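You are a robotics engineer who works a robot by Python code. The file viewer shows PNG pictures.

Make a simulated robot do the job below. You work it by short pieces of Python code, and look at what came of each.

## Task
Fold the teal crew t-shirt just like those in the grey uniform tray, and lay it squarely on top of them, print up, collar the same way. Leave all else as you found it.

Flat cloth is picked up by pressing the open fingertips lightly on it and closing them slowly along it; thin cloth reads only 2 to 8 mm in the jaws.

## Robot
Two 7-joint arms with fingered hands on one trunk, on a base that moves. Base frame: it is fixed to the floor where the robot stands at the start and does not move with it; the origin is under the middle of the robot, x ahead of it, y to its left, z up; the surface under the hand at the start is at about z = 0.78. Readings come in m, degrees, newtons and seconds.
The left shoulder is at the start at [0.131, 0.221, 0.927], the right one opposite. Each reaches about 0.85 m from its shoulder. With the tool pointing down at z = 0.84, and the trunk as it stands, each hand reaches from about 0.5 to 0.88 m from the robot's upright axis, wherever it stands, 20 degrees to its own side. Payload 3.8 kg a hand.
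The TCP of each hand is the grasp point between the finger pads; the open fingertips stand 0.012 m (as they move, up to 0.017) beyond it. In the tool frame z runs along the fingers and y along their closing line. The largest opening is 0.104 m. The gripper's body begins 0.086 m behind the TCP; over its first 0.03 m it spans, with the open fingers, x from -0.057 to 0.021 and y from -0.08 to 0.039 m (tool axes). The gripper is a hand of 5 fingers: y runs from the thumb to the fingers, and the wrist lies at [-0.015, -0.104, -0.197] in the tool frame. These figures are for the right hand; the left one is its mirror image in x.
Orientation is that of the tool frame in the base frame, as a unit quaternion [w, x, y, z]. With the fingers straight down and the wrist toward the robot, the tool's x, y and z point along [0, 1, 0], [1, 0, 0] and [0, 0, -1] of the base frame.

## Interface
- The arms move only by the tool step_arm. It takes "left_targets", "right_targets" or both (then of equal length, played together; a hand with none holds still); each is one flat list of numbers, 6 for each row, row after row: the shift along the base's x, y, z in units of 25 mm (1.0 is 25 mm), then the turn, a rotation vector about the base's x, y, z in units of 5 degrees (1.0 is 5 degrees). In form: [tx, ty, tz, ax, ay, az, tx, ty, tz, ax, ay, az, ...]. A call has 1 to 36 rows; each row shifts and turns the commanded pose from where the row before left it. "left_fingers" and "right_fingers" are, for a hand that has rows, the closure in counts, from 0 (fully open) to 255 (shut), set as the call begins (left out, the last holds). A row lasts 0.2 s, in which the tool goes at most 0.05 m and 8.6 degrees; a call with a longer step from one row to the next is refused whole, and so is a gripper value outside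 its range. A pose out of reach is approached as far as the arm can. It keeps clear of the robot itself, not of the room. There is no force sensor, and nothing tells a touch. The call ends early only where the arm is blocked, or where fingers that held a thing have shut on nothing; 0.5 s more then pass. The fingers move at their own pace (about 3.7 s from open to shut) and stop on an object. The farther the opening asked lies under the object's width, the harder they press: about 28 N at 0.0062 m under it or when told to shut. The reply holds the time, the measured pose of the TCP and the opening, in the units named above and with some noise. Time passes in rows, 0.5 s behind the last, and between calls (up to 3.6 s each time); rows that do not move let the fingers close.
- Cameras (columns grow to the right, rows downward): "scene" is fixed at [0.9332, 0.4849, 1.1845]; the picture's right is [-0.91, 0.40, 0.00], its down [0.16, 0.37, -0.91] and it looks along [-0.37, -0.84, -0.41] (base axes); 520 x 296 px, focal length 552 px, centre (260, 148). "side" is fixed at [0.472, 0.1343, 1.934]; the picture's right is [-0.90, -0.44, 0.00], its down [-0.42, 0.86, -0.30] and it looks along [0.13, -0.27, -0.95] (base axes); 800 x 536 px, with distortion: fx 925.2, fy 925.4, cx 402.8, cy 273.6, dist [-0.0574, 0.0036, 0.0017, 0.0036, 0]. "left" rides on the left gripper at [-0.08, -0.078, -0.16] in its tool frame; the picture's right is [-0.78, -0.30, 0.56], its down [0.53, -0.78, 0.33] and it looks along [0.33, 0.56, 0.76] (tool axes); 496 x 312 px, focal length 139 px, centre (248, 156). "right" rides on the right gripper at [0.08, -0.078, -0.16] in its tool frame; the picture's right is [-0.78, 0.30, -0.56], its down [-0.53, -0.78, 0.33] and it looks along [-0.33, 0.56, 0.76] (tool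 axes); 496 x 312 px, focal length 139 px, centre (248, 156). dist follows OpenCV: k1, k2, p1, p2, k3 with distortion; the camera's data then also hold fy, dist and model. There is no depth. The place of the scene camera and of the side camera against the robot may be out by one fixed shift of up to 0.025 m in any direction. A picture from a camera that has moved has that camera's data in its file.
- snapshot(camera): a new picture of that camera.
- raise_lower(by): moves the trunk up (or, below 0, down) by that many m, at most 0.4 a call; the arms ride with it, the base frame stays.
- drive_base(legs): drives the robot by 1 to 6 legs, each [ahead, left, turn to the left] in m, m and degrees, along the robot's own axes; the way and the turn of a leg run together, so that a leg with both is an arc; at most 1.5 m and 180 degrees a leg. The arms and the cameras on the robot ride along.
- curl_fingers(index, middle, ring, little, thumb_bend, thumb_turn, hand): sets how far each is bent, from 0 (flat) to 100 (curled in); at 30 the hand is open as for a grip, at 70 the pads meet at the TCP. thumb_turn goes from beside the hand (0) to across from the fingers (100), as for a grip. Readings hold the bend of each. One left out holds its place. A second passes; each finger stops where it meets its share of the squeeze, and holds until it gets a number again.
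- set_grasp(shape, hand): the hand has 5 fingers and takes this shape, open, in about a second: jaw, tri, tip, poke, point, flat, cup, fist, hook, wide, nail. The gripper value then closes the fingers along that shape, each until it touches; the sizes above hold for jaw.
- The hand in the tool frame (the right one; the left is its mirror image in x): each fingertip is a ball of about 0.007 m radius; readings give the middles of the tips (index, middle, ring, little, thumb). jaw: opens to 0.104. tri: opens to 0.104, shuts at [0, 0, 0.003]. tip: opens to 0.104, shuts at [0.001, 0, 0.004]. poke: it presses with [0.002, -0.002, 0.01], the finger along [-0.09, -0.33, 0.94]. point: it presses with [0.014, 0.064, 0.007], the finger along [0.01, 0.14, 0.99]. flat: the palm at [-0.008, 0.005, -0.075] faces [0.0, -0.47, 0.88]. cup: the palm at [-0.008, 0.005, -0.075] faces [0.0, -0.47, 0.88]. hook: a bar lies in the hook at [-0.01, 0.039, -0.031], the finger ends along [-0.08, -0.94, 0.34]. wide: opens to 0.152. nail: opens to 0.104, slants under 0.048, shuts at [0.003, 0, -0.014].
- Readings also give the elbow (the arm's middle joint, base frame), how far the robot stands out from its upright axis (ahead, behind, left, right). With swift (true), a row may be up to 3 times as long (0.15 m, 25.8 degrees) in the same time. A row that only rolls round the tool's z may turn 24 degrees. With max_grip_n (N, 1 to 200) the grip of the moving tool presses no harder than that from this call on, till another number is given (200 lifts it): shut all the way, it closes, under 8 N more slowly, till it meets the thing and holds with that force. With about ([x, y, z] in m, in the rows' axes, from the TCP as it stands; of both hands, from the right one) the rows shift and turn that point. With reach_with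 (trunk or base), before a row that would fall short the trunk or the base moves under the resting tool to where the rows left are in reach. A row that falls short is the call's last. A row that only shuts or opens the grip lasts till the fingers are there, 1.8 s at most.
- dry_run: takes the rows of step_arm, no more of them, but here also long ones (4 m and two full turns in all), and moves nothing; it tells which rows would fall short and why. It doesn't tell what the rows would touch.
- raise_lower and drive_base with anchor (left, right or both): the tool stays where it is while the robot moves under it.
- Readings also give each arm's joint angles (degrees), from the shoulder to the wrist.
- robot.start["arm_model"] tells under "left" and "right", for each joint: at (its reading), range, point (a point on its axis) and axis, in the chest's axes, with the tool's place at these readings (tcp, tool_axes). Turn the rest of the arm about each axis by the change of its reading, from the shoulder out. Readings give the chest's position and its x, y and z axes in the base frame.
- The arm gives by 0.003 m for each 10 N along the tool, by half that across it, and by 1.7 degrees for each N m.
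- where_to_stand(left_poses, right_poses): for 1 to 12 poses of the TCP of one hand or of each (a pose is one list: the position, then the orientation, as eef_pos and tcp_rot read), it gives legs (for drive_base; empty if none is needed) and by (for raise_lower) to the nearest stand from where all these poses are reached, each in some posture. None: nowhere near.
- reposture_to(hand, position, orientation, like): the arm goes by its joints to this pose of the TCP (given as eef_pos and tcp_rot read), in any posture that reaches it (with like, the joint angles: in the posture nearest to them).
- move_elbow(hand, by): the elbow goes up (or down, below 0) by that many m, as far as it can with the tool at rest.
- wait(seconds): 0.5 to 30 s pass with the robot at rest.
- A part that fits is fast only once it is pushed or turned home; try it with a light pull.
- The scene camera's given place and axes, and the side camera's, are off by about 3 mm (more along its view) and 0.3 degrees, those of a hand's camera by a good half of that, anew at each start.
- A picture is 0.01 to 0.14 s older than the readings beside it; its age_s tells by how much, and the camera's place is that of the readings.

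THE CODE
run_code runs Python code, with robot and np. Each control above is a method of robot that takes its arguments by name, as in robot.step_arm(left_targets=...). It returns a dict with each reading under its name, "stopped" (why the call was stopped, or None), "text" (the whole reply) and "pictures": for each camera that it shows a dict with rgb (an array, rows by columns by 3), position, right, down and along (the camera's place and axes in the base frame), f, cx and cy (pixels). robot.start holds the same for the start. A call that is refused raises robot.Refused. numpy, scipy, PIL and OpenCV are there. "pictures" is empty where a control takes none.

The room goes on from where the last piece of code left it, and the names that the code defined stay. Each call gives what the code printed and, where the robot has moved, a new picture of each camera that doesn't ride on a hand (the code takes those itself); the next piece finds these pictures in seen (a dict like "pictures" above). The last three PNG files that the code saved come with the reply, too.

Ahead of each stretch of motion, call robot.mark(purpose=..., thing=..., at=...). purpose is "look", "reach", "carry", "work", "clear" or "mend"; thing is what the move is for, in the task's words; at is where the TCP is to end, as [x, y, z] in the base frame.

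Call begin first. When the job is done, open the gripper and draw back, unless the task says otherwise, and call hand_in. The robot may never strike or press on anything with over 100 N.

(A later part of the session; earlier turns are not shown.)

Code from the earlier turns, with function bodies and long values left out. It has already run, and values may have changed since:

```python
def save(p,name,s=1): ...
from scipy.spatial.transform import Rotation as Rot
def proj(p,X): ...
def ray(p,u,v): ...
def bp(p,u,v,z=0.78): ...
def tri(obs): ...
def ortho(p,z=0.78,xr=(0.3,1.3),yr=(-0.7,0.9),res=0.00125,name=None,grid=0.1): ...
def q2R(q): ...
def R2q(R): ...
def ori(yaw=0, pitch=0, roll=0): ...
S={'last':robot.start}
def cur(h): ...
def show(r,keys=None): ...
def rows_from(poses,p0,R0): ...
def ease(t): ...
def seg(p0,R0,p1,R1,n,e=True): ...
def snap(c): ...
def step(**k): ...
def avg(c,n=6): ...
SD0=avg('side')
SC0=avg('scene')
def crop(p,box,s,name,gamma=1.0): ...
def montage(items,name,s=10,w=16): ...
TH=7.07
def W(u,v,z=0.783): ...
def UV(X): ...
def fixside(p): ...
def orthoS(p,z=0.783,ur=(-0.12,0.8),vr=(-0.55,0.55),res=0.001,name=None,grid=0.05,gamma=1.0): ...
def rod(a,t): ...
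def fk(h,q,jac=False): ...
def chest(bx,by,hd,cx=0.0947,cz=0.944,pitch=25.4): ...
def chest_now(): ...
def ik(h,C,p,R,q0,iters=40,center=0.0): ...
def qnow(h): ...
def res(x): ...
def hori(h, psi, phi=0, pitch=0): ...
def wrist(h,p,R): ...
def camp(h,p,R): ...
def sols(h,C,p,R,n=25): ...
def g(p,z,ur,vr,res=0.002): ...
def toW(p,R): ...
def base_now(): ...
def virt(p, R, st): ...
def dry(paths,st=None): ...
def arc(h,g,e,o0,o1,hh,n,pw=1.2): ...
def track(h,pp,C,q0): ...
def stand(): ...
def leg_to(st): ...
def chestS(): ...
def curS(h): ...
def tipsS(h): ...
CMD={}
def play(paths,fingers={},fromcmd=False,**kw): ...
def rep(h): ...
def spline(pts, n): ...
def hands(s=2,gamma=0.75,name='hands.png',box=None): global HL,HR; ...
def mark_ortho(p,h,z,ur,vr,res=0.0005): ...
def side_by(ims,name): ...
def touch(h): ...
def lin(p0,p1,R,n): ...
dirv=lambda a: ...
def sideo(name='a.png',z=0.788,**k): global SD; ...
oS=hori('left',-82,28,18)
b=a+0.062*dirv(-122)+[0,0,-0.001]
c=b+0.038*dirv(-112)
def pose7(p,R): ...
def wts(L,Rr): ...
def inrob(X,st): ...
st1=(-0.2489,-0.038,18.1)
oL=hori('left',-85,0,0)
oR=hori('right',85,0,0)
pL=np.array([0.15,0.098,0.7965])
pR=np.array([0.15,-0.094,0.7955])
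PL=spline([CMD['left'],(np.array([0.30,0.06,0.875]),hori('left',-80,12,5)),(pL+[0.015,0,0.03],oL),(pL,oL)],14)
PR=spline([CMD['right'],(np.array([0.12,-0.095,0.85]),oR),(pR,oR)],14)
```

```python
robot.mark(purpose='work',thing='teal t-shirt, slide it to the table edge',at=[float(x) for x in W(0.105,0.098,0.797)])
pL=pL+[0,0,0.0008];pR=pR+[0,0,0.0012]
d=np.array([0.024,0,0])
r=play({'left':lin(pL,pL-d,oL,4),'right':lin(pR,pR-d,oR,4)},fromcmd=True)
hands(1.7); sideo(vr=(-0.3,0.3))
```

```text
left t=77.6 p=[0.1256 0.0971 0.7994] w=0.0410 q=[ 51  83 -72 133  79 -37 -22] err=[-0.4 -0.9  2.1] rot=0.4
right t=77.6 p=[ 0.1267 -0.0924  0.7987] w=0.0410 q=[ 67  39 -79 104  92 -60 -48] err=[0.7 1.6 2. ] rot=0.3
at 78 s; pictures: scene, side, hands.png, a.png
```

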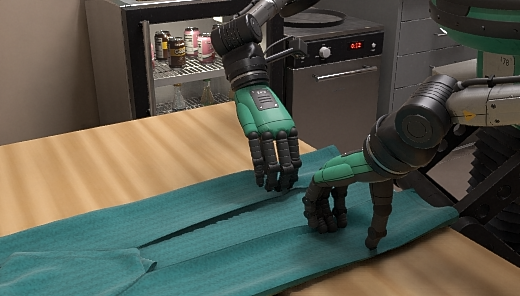

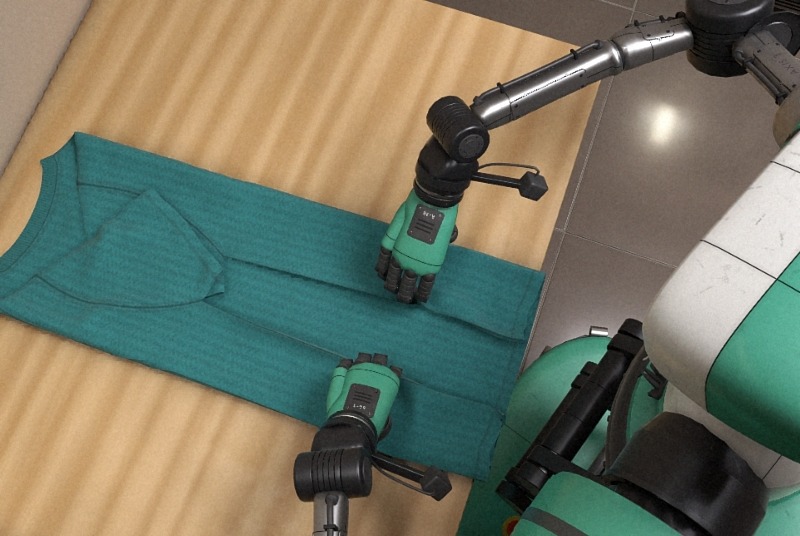

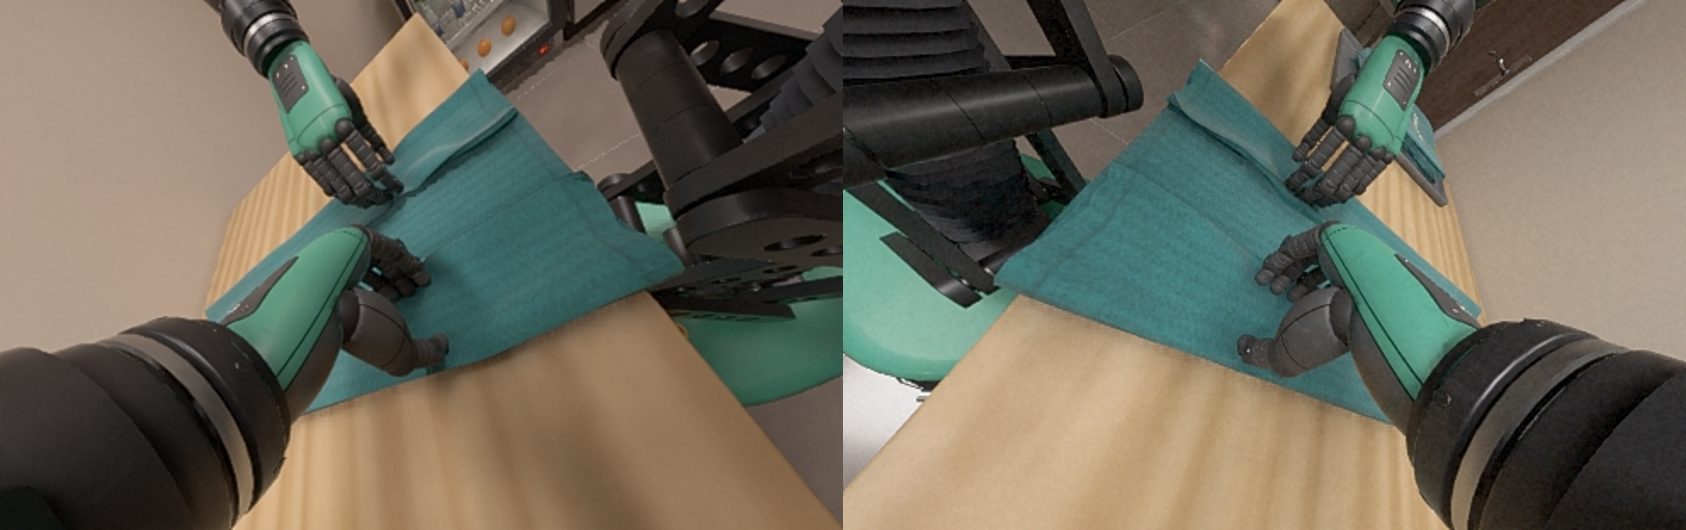

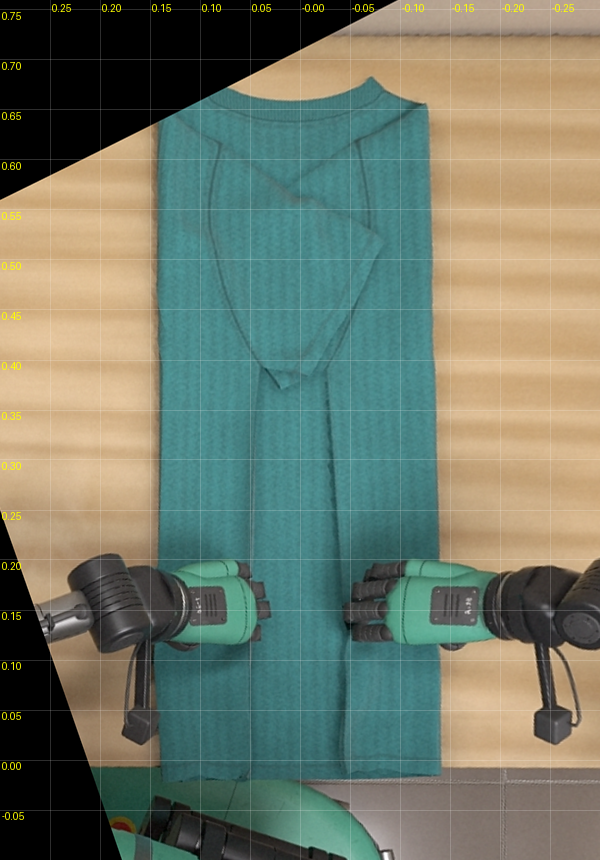

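```python
pL=pL-d;pR=pR-d
eL=pL-[0.021,0,0]; eR=pR-[0.028,0,0]
PL=lin(pL,eL,oL,4)+[(eL,oL)]+[(eL+[0,0,0.012],oL)]; PR=lin(pR,eR,oR,4)+[(eR,oR)]+[(eR+[0,0,0.012],oR)]
PL+=spline([PL[-1],(eL+[0.03,0.01,0.07],hori('left',-75)),(np.array([0.27,0.13,0.97]),hori('left',-35))],10)
PR+=spline([PR[-1],(eR+[0.03,-0.01,0.07],hori('right',70)),(np.array([0.25,-0.24,0.97]),hori('right',5))],10)
dry({'left':PL,'right':PR})
r=play({'left':PL,'right':PR},fromcmd=True)
hands(1.7); sideo(vr=(-0.3,0.3))
```

```text
every row is in reach
Traceback (most recent call last):
  File "code44", line 8, in <module>
    r=play({'left':PL,'right':PR},fromcmd=True)
  File "code19", line 14, in play
    r=step(**k)
  File "code4", line 5, in step
    r=robot.step_arm(**k); S['last']=r
Refused: row 10 steps farther than a row can; nothing moved
at 78 s; pictures: scene, side
```

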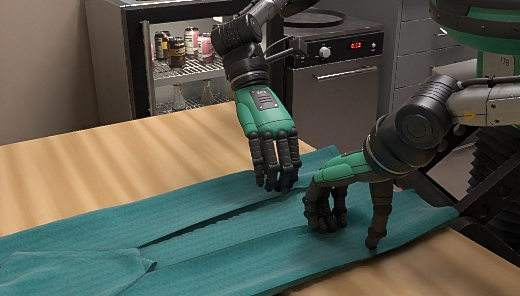

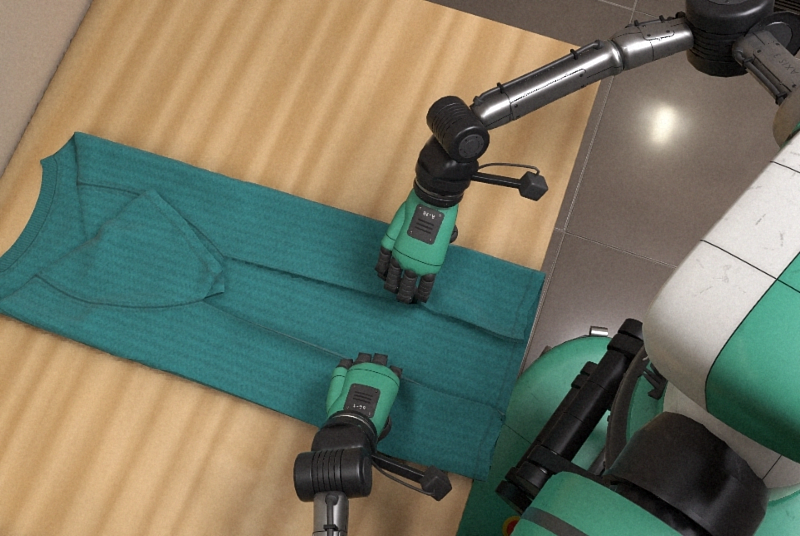

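```python
def chk(h,pp):
    p0,R0=CMD[h] if h in CMD else curS(h)
    a=np.array(rows_from(pp,p0,R0)).reshape(-1,6); return (np.linalg.norm(a[:,:3],axis=1).max()*25).round(0),(np.linalg.norm(a[:,3:],axis=1).max()*5).round(1),len(pp)
PL=lin(pL,eL,oL,4)+[(eL,oL)]+[(eL+[0,0,0.012],oL)]; PR=lin(pR,eR,oR,4)+[(eR,oR)]+[(eR+[0,0,0.012],oR)]
PL+=spline([PL[-1],(eL+[0.04,0.0,0.07],hori('left',-75)),(np.array([0.437,-0.06,0.97]),hori('left',-30))],17)
PR+=spline([PR[-1],(eR+[0.03,-0.03,0.07],hori('right',68)),(np.array([0.365,-0.295,0.97]),hori('right',-6))],17)
print(chk('left',PL),chk('right',PR))
print('cam gap',min(np.linalg.norm(camp('left',*a)-camp('right',*b)) for a,b in zip(PL,PR)))
dry({'left':PL,'right':PR})
r=play({'left':PL[:6],'right':PR[:6]},fromcmd=True)
robot.mark(purpose='reach',thing='teal t-shirt, both shoulders',at=[float(x) for x in W(0.61,0.115,0.80)])
r=play({'left':PL[6:],'right':PR[6:]},{'left':155,'right':155},fromcmd=True)
hands(1.7); sideo(vr=(-0.3,0.3))
```

```text
(np.float64(31.0), np.float64(4.0), 23) (np.float64(28.0), np.float64(6.7), 23)
cam gap 0.12174862177105028
every row is in reach
left t=80.2 p=[0.1045 0.0979 0.81  ] w=0.0433 q=[ 50  86 -72 138  76 -37 -18] err=[-0.5 -0.1  0.7] rot=0.2
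right t=80.2 p=[ 0.0973 -0.0934  0.8104] w=0.0426 q=[ 67  44 -78 112  90 -60 -45] err=[-0.7  0.6  1.7] rot=0.2
left t=84.6 p=[ 0.4365 -0.0601  0.9712] w=0.0412 q=[ 86  29 -66  72  57 -70  29] err=[-0.5 -0.1  1.2] rot=0.3
right t=84.6 p=[ 0.365  -0.2944  0.9703] w=0.0407 q=[ 90  29 -73  70  62 -66  28] err=[0.  0.6 0.3] rot=0.5
at 85 s; pictures: scene, side, hands.png, a.png
```

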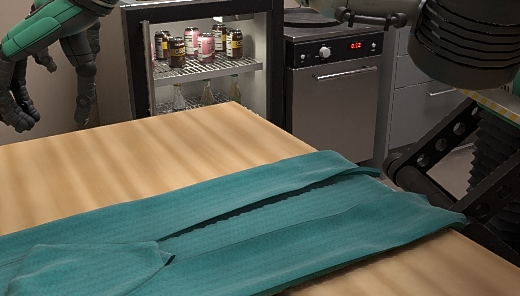

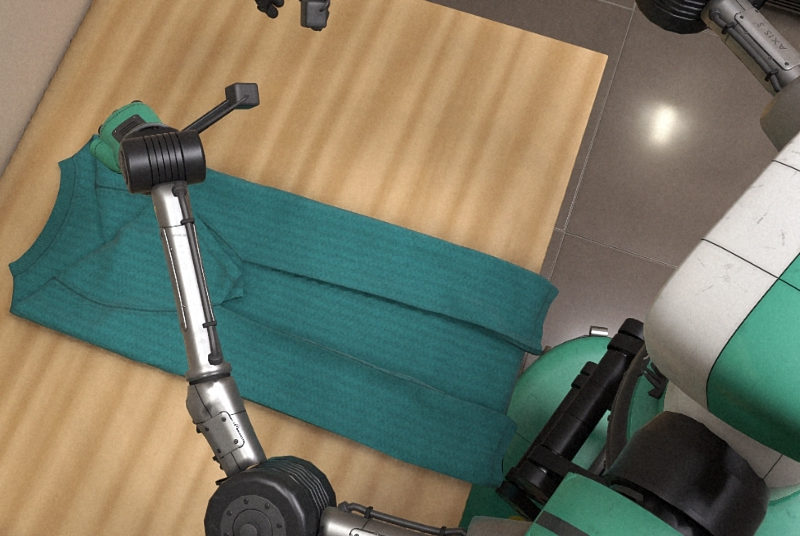

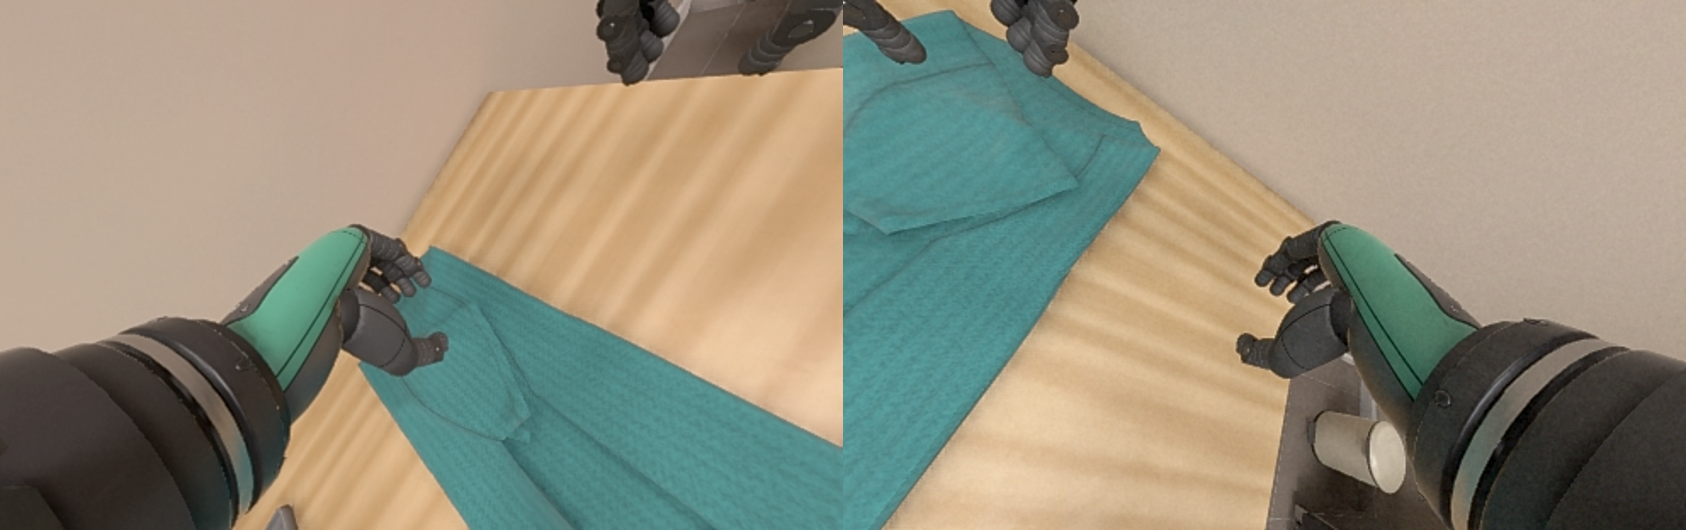

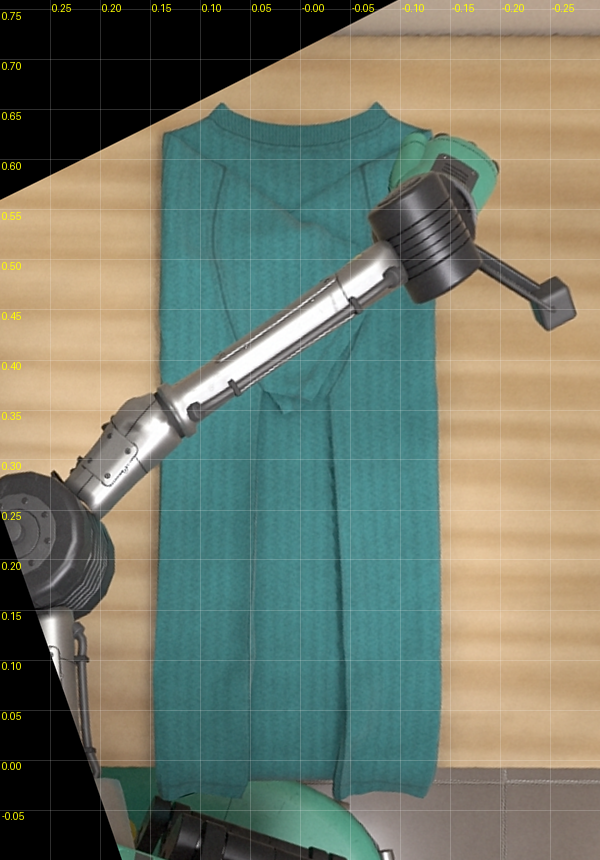

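```python
r=robot.raise_lower(by=-0.10); S['last']=r; CMD.clear(); print(r['stopped'],r['chest position'],r['chest axes'],stand()); rep('left');rep('right')
C=chestS(); print('shoulder in robot frame',Rot.from_euler('z',-stand()[2],degrees=True).apply(C[1]@np.array([0.0396,0.221,0])+C[0]-np.r_[stand()[:2],0]))
SC=avg('scene',3); SD=fixside(avg('side',3))
crop(SC,(340,0,520,296),4,'a.png',0.6); crop(SD,(440,160,800,536),3,'b.png',0.7)
```

```text
None [0.2564, -0.1359, 1.0423] [[0.9405, -0.1882, -0.283], [0.1962, 0.9806, -0.0001], [0.2775, -0.0554, 0.9591]] [ -0.24275714   0.03484394 -18.38442697]
left t=86.4 p=[ 0.4356 -0.0595  0.8732] w=0.0412 q=[ 77  24 -39  85  39 -87  23]
right t=86.4 p=[ 0.364  -0.2939  0.873 ] w=0.0407 q=[ 79  25 -42  83  42 -85  23]
shoulder in robot frame [0.08202967 0.22308921 1.0310711 ]
at 86 s; pictures: scene, side, a.png, b.png
```

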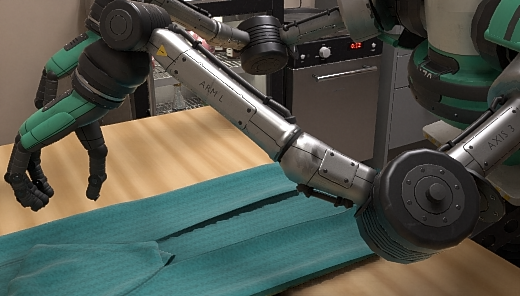

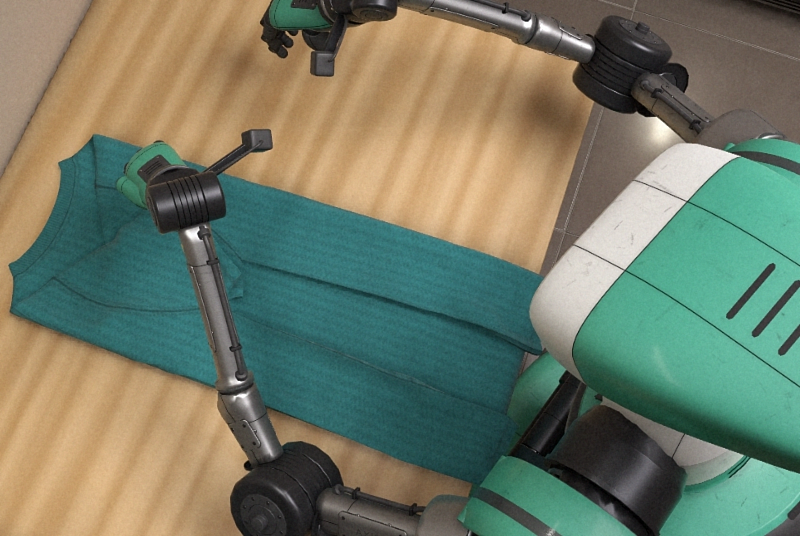

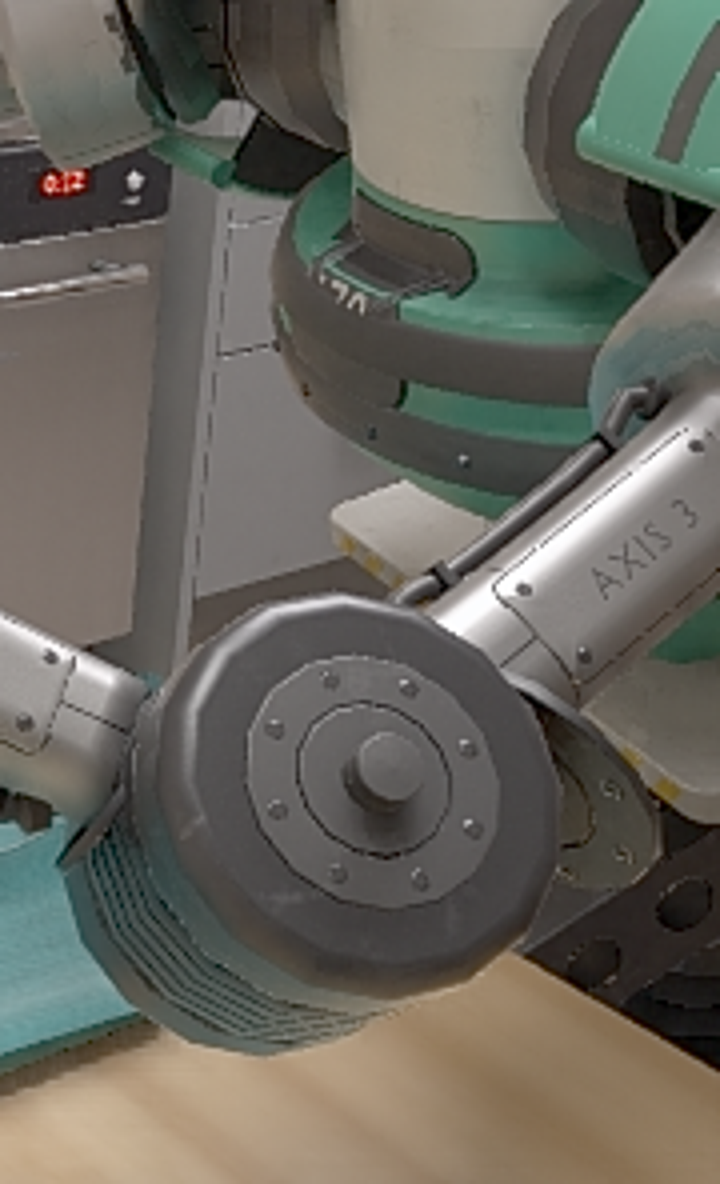

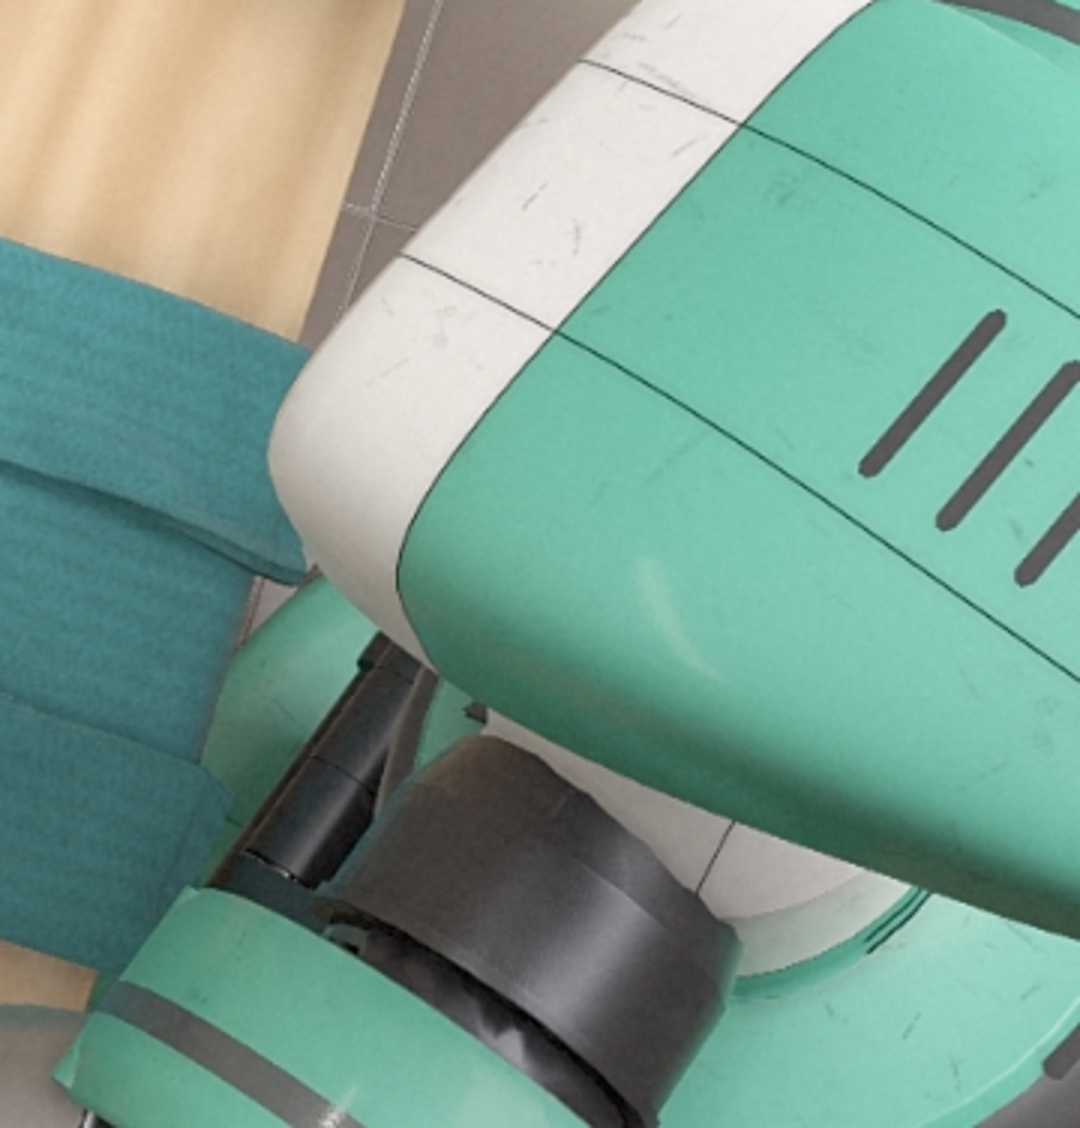

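```python
print([UV(S['last'][h+'_elbow']).round(3) for h in ('left','right')])
st=stand()
print('plate FR',[inrob(bp(SC,423,130,z),st).round(3) for z in (0.78,0.79,0.80,0.81)])
print('plate FL',[inrob(bp(SC,340+685/4,815/4,z),st).round(3) for z in (0.77,0.78,0.79,0.80)])
ST3=(-0.162,0.003,0)
oL=hori('left',-12,0,0); oR=hori('right',12,0,0)
dry({'left':[([0.60,0.118,0.86],oL),([0.62,0.118,0.795],oL),([0.59,0.118,0.86],oL),([0.45,0.118,0.87],hori('left',-12,0,25))],'right':[([0.60,-0.112,0.86],oR),([0.62,-0.112,0.795],oR),([0.59,-0.112,0.86],oR),([0.45,-0.112,0.87],hori('right',12,0,25))]},ST3)
CH2=dict(cx=0.044,cz=1.0423,pitch=16.45)
C=chest(*ST3,**CH2)
track('left',[([0.53,0.118,0.87],oL),([0.60,0.118,0.86],oL),([0.62,0.118,0.795],oL),([0.59,0.118,0.86],oL),([0.45,0.118,0.87],hori('left',-12,0,25))],C,qnow('left'))
```

```text
[array([0.176, 0.237, 0.916]), array([-0.027, -0.378,  0.925])]
plate FR [array([ 0.058, -0.163,  0.78 ]), array([ 0.071, -0.141,  0.79 ]), array([ 0.084, -0.118,  0.8  ]), array([ 0.097, -0.096,  0.81 ])]
plate FL [array([0.058, 0.116, 0.77 ]), array([0.07 , 0.131, 0.78 ]), array([0.083, 0.146, 0.79 ]), array([0.096, 0.161, 0.8  ])]
every row is in reach
   [0.53 0.12 0.87] [ 80.  21. -41.  79.  39. -84.  22.] 0.0 elb [0.18 0.31 0.93]
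   [0.6  0.12 0.86] [ 89.  12. -43.  51.  40. -73.  12.] 0.0 elb [0.2  0.26 0.97]
   [0.62 0.12 0.8 ] [ 88.   7. -44.  38.  39. -62.   8.] 0.0 elb [0.2  0.24 0.96]
   [0.59 0.12 0.86] [ 88.  14. -43.  56.  40. -75.  14.] 0.0 elb [0.2  0.27 0.96]
   [0.45 0.12 0.87] [ 87.  11. -35.  56.  39. -78.   8.] 0.1749 elb [0.2  0.26 0.96]
at 86 s; pictures: scene, side
```

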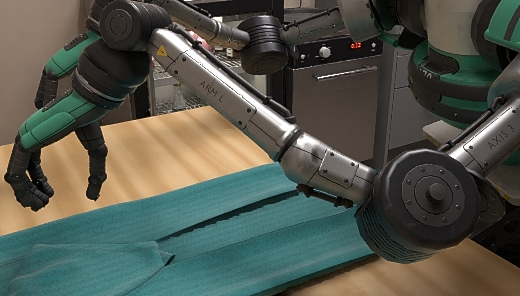

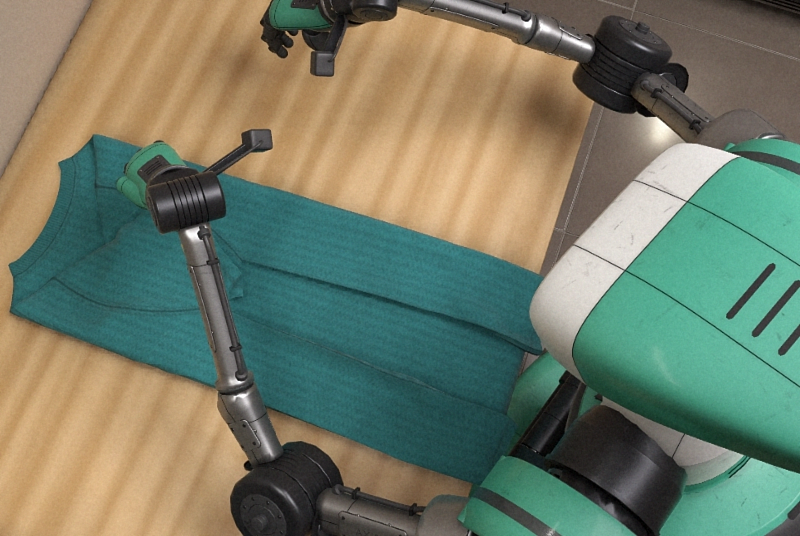

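```python
lg=leg_to(ST3); print(lg)
r=robot.drive_base(legs=[lg]); S['last']=r; print(r['stopped'],stand()); CMD.clear()
rep('left');rep('right'); print([UV(S['last'][h+'_elbow']).round(3) for h in ('left','right')])
hands(1.7)
side_by([sideo(vr=(-0.25,0.25),ur=(0.3,0.74),z=0.787),orthoS(HL,0.79,(0.5,0.72),(-0.2,0.2),0.0007,grid=0.02,gamma=0.7),orthoS(HR,0.79,(0.5,0.72),(-0.2,0.2),0.0007,grid=0.02,gamma=0.7)],'a.png')
```

```text
[0.08517193837654462, -0.01861403438957369, 18.38442696565777]
None [-0.16435766 -0.00087722 -0.18945326]
left t=88.3 p=[0.515  0.1274 0.8705] w=0.0412 q=[ 77  24 -39  85  39 -87  23]
right t=88.3 p=[ 0.5196 -0.118   0.8697] w=0.0407 q=[ 79  25 -42  83  42 -85  23]
[array([0.174, 0.328, 0.916]), array([ 0.174, -0.321,  0.924])]
at 88 s; pictures: scene, side, hands.png, a.png
```

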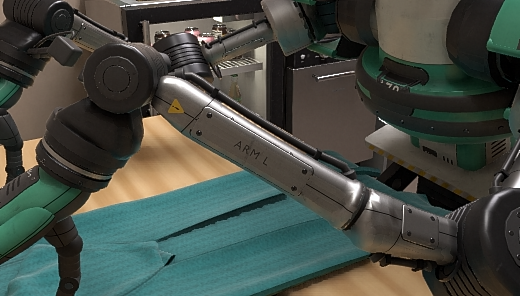

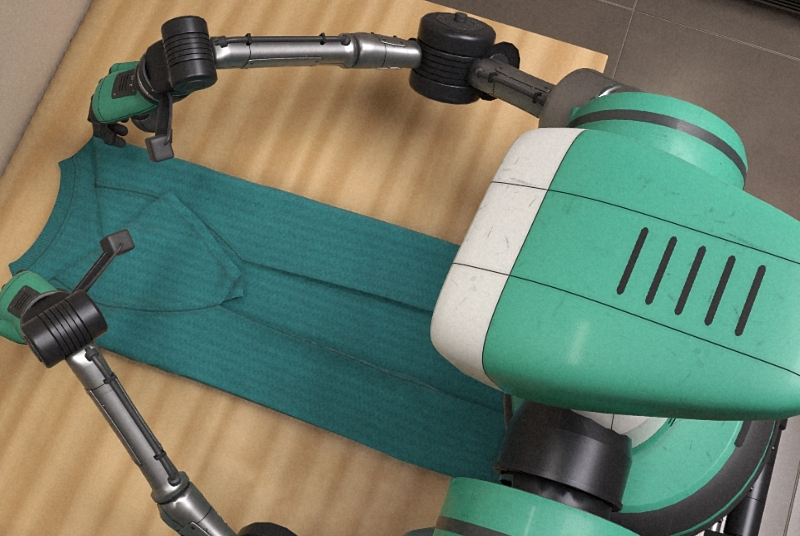

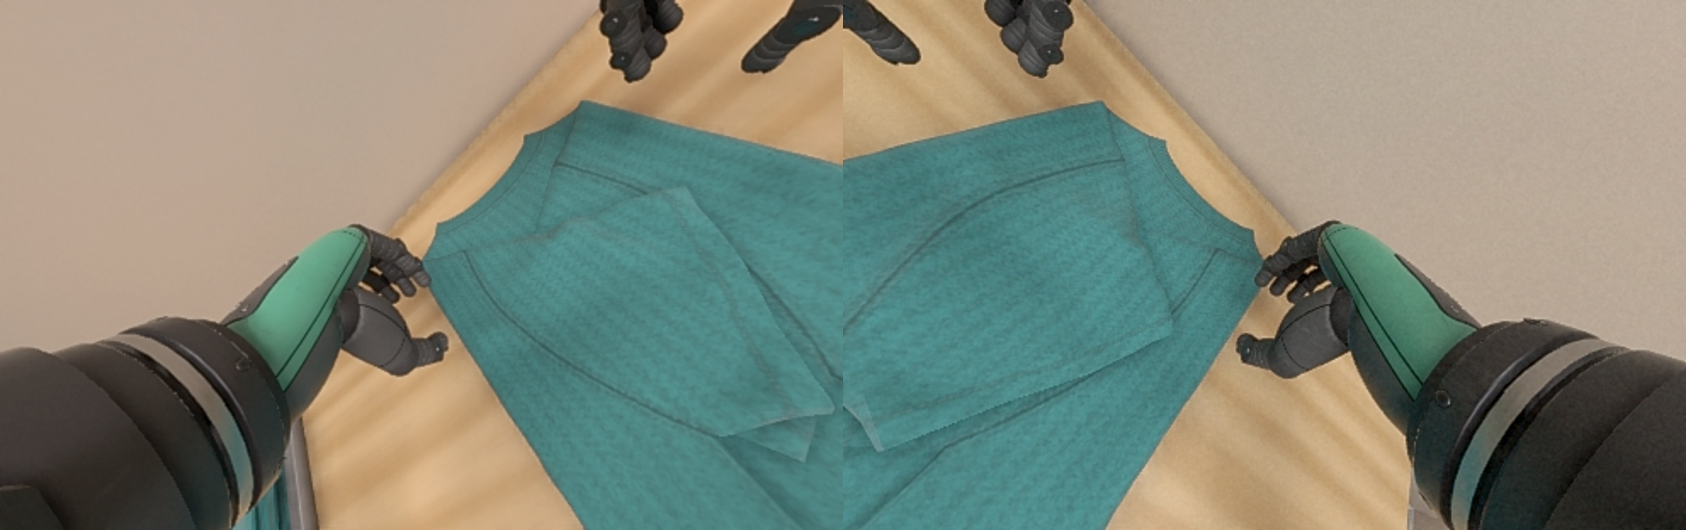

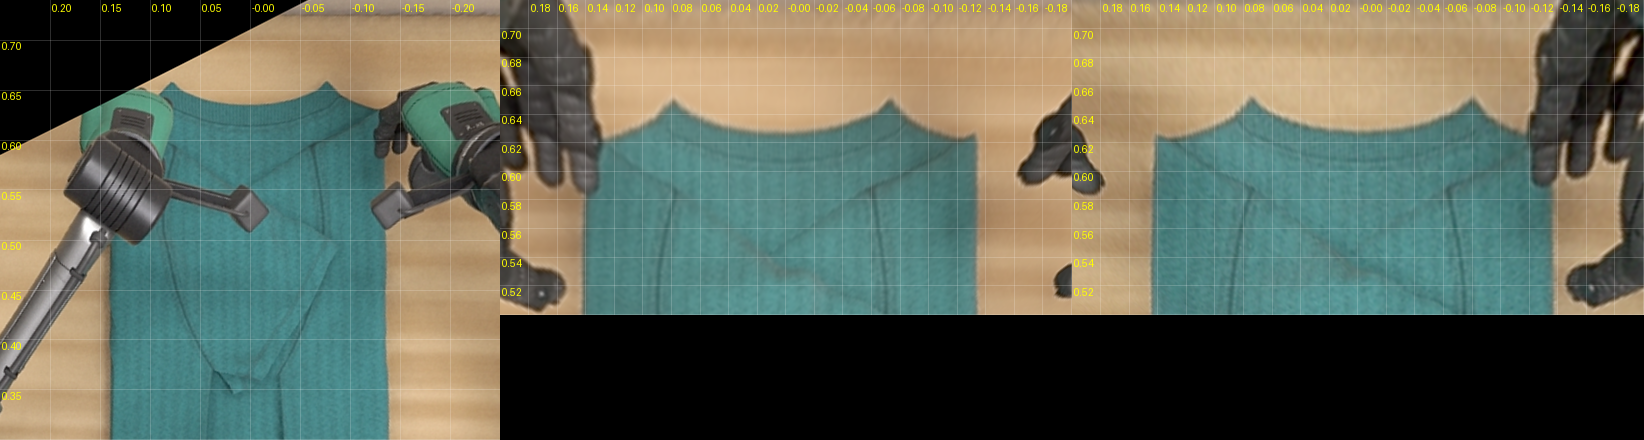

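```python
oL=hori('left',-12,0,-4); oR=hori('right',12,0,-4)
pL=np.array([0.609,0.116,0.799]); pR=np.array([0.610,-0.109,0.799])
PL=spline([curS('left'),(pL+[-0.012,0,0.03],oL),(pL,oL)],9); PR=spline([curS('right'),(pR+[-0.012,0,0.03],oR),(pR,oR)],9)
dry({'left':PL+[(pL-[0,0,0.006],oL)],'right':PR+[(pR-[0,0,0.006],oR)]})
r=play({'left':PL,'right':PR}); touch('left');touch('right')
hands(3.5,box=True)
side_by([mark_ortho(HL,'left',0.788,(0.5,0.7),(-0.05,0.2)),mark_ortho(HR,'right',0.788,(0.5,0.7),(-0.2,0.05))],'a.png')
```

```text
every row is in reach
left t=90.6 p=[0.6084 0.1154 0.8014] w=0.0414 q=[ 89   6 -42  38  38 -68   8] err=[-0.6 -0.6  2.4] rot=0.1
right t=90.6 p=[ 0.6088 -0.1094  0.8009] w=0.0407 q=[ 90   7 -44  38  40 -67   8] err=[-1.2 -0.4  1.9] rot=0.3
   bend [56.0, 54.0, 54.0, 54.0, 53.0, 100.0] tipz [0.7966 0.7955 0.7984 0.8104 0.8005]
   bend [55.0, 54.0, 54.0, 54.0, 54.0, 100.0] tipz [0.7951 0.7957 0.7992 0.8114 0.7997]
at 91 s; pictures: scene, side, hands.png, a.png
```

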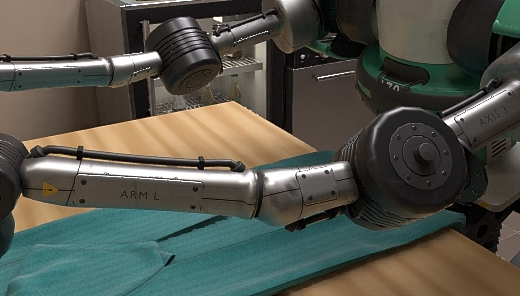

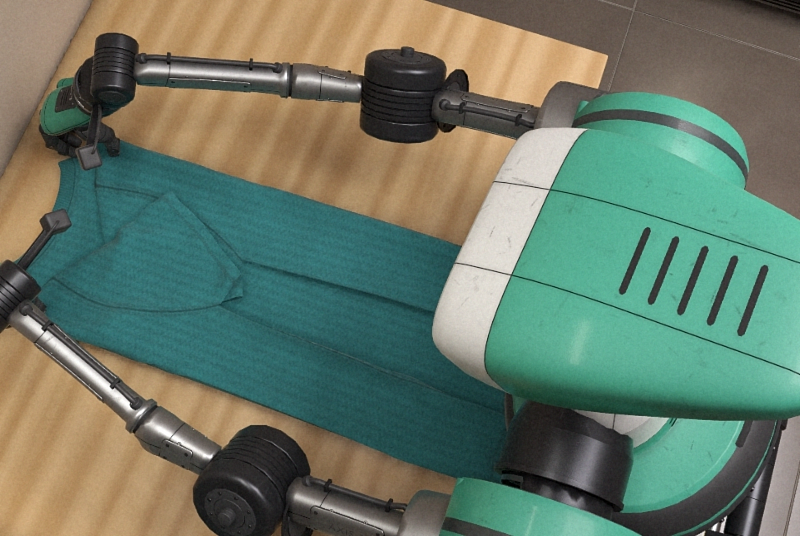

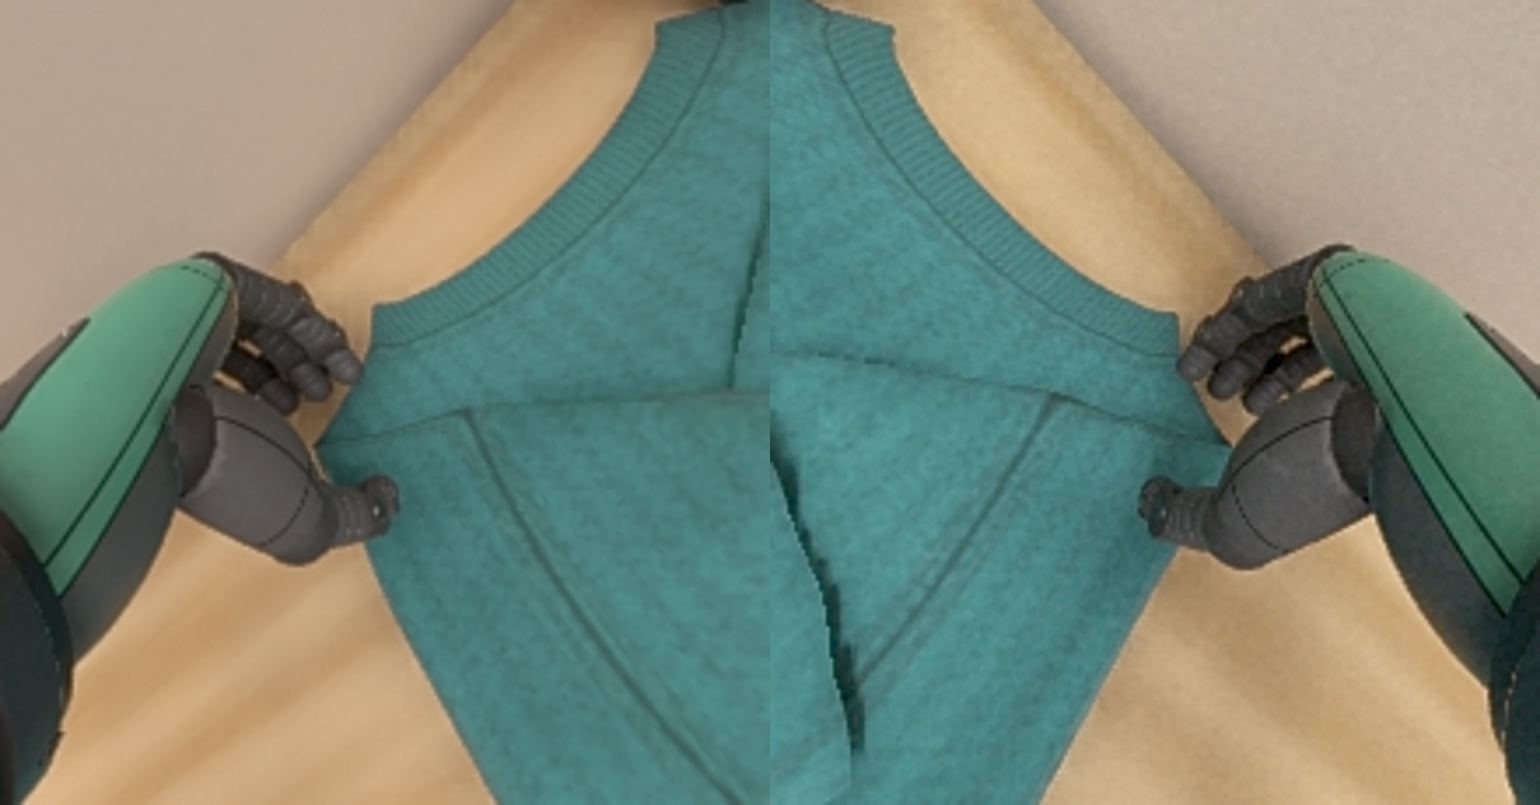

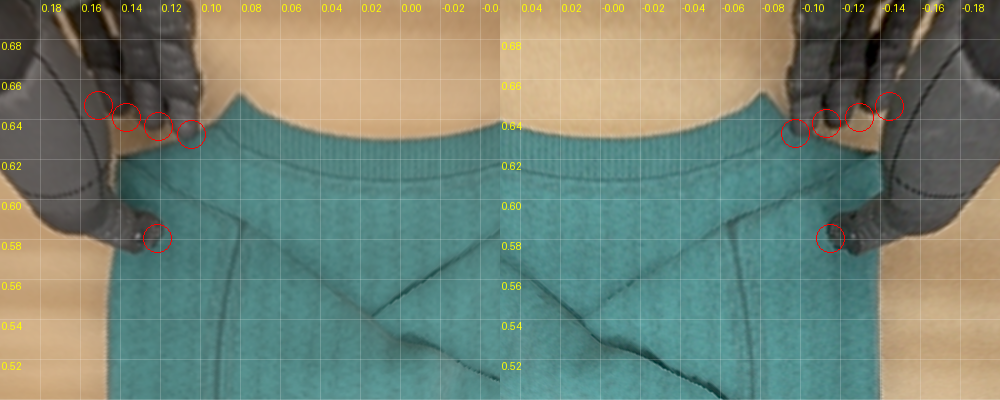

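```python
pL=pL-[0,0,0.0008]; pR=pR-[0,0,0.0012]
pL1=pL-0.019*dirv(-12); pR1=pR-0.019*dirv(12)
r=play({'left':lin(pL,pL1,oL,7)+[(pL1,oL)]*2,'right':lin(pR,pR1,oR,7)+[(pR1,oR)]*2},{'left':255,'right':255},fromcmd=True)
touch('left');touch('right')
hands(3.5,box=True)
```

```text
left t=93.0 p=[0.5895 0.1181 0.8017] w=0.0000 q=[ 84  11 -42  50  37 -72  12] err=[-0.9 -1.8  3.5] rot=0.3
right t=93.0 p=[ 0.5904 -0.1131  0.8017] w=0.0000 q=[ 85  12 -44  50  40 -71  12] err=[-1.  -0.2  3.9] rot=0.4
   bend [67.0, 70.0, 72.0, 72.0, 70.0, 100.0] tipz [0.796  0.7965 0.803  0.8137 0.7982]
   bend [69.0, 70.0, 72.0, 72.0, 70.0, 100.0] tipz [0.7973 0.7967 0.8013 0.8129 0.7982]
at 93 s; pictures: scene, side, hands.png
```

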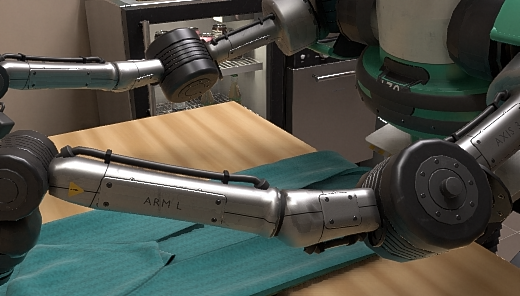

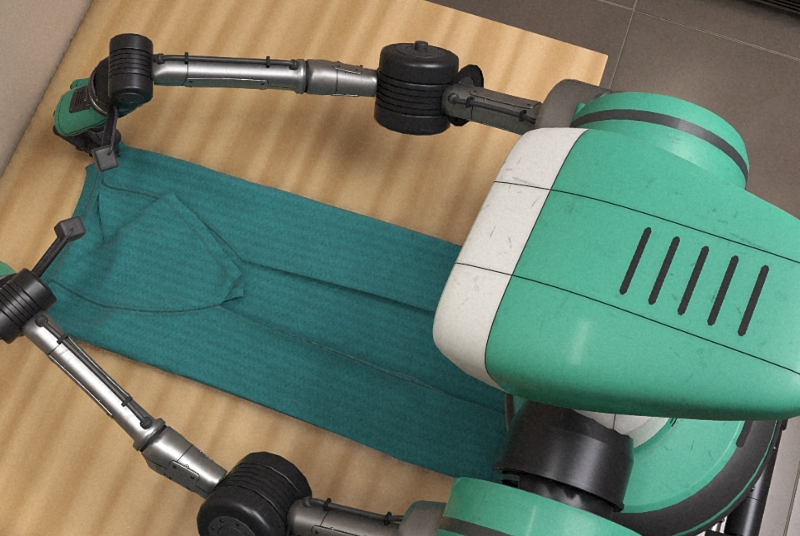

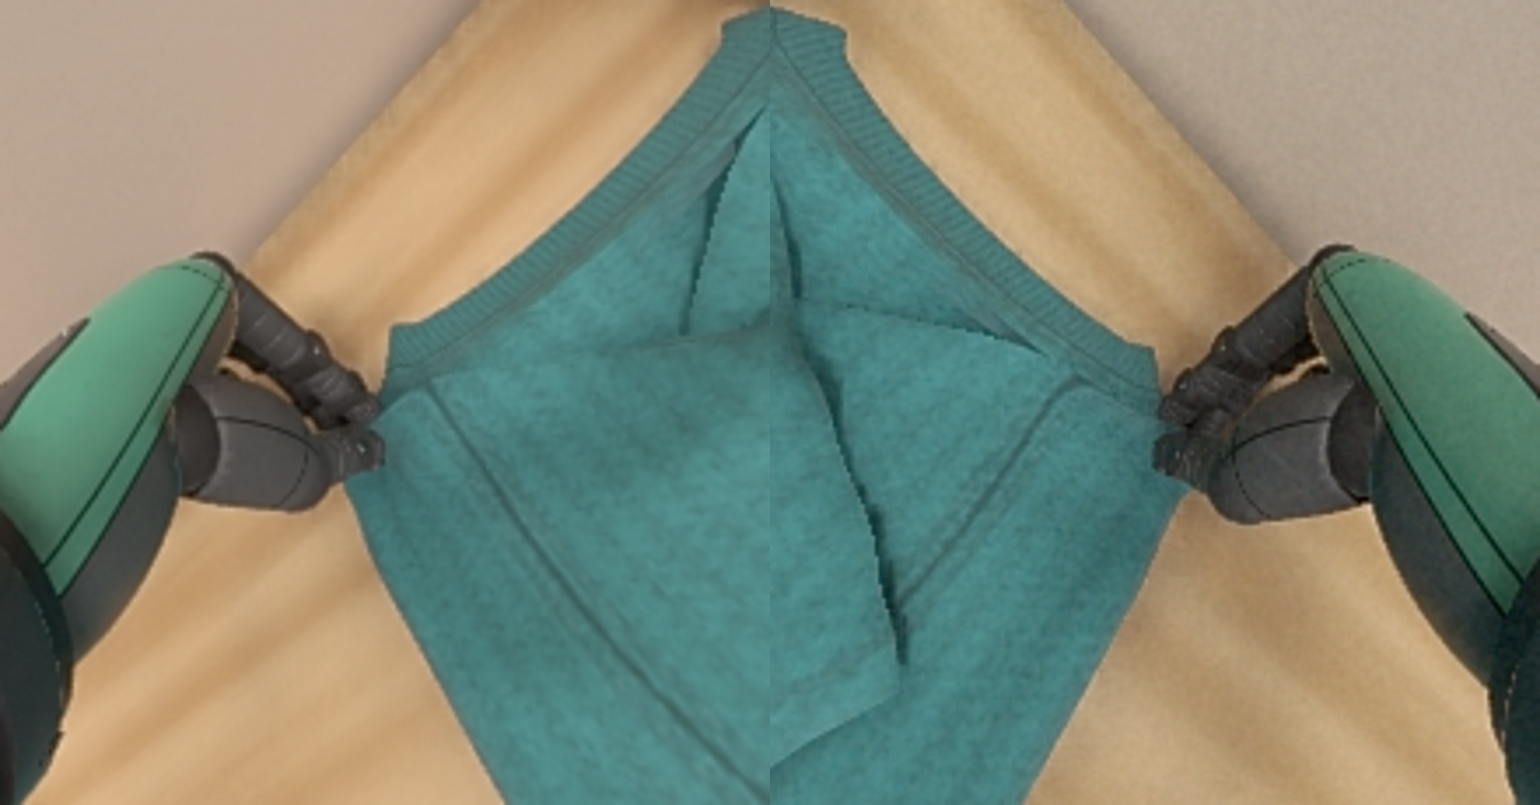

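```python
robot.mark(purpose='work',thing='teal t-shirt, fold shoulders down to the hem',at=[float(x) for x in W(-0.01,0.119,0.82)])
def sym(pts,vl,vr,n,psi=12):
    L=[CMD['left']]+[(np.array([u,vl,z]),hori('left',-psi,0,pt)) for u,z,pt in pts]
    R=[CMD['right']]+[(np.array([u,vr,z]),hori('right',psi,0,pt)) for u,z,pt in pts]
    return {'left':spline(L,n),'right':spline(R,n)}
def elb(): print('elbows',[UV(S['last'][h+'_elbow']).round(3) for h in ('left','right')])
PP=sym([(0.583,0.83,-2),(0.56,0.86,2),(0.515,0.875,5)],0.119,-0.113,9)
r=play(PP,fromcmd=True); elb()
hands(1.7)
```

```text
left t=95.4 p=[0.5142 0.1183 0.8749] w=0.0000 q=[ 74  25 -39  90  36 -84  26] err=[-0.8 -0.7 -0.1] rot=0.2
right t=95.4 p=[ 0.5141 -0.1135  0.8757] w=0.0000 q=[ 76  27 -41  90  39 -82  26] err=[-0.9 -0.5  0.7] rot=0.1
elbows [array([0.166, 0.334, 0.906]), array([ 0.165, -0.331,  0.914])]
at 95 s; pictures: scene, side, hands.png
```

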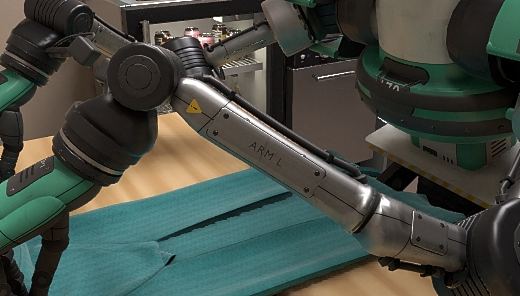

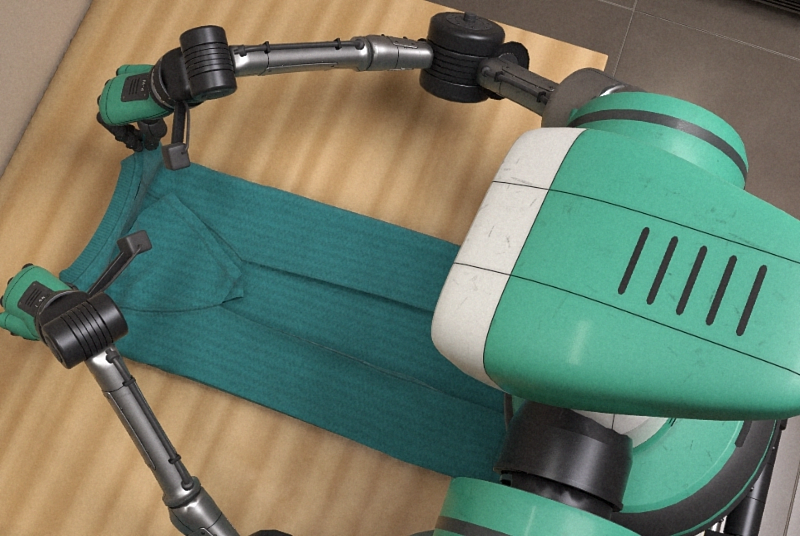

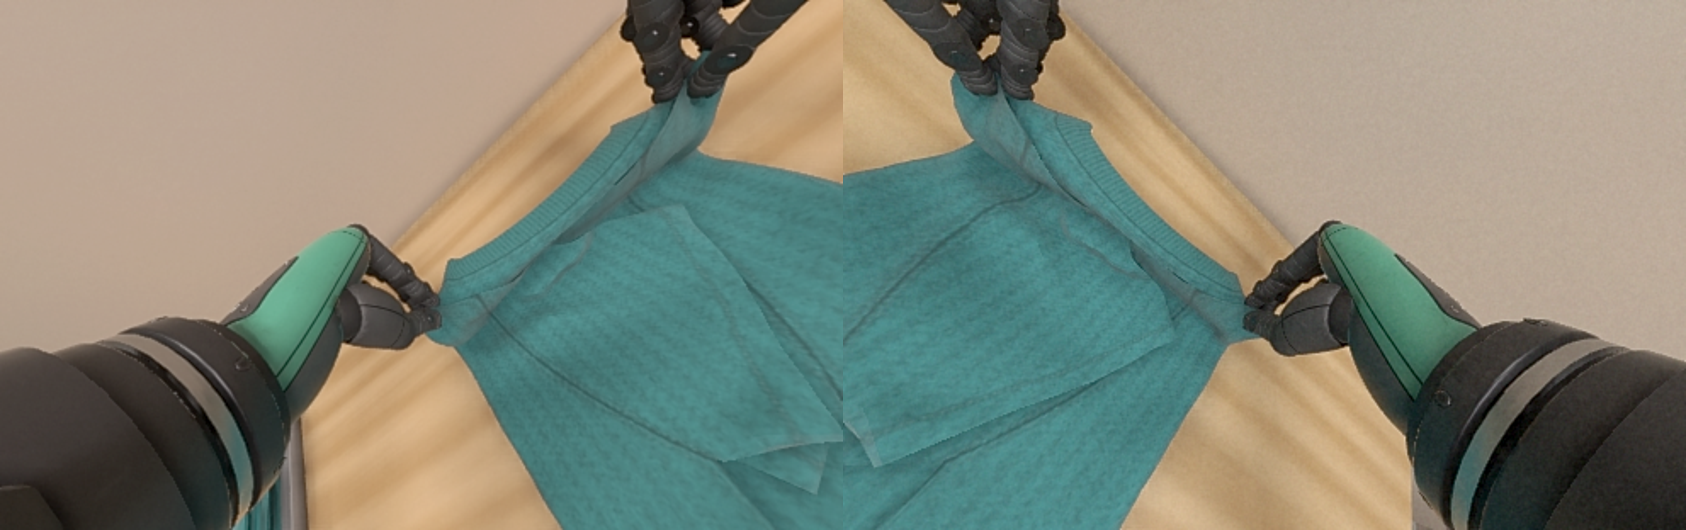

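```python
r=robot.drive_base(legs=[[-0.22,0,0]]); S['last']=r; print(r['stopped'],stand()); CMD.clear()
rep('left');rep('right'); elb()
hands(1.7); sideo(vr=(-0.3,0.3),z=0.795)
```

```text
None [-0.38132619  0.00628211 -0.20083013]
left t=97.7 p=[0.2958 0.119  0.8747] w=0.0000 q=[ 75  25 -39  90  36 -84  26]
right t=97.7 p=[ 0.2953 -0.1125  0.8745] w=0.0000 q=[ 76  27 -41  90  39 -82  26]
elbows [array([-0.051,  0.334,  0.907]), array([-0.055, -0.33 ,  0.914])]
at 98 s; pictures: scene, side, hands.png, a.png
```

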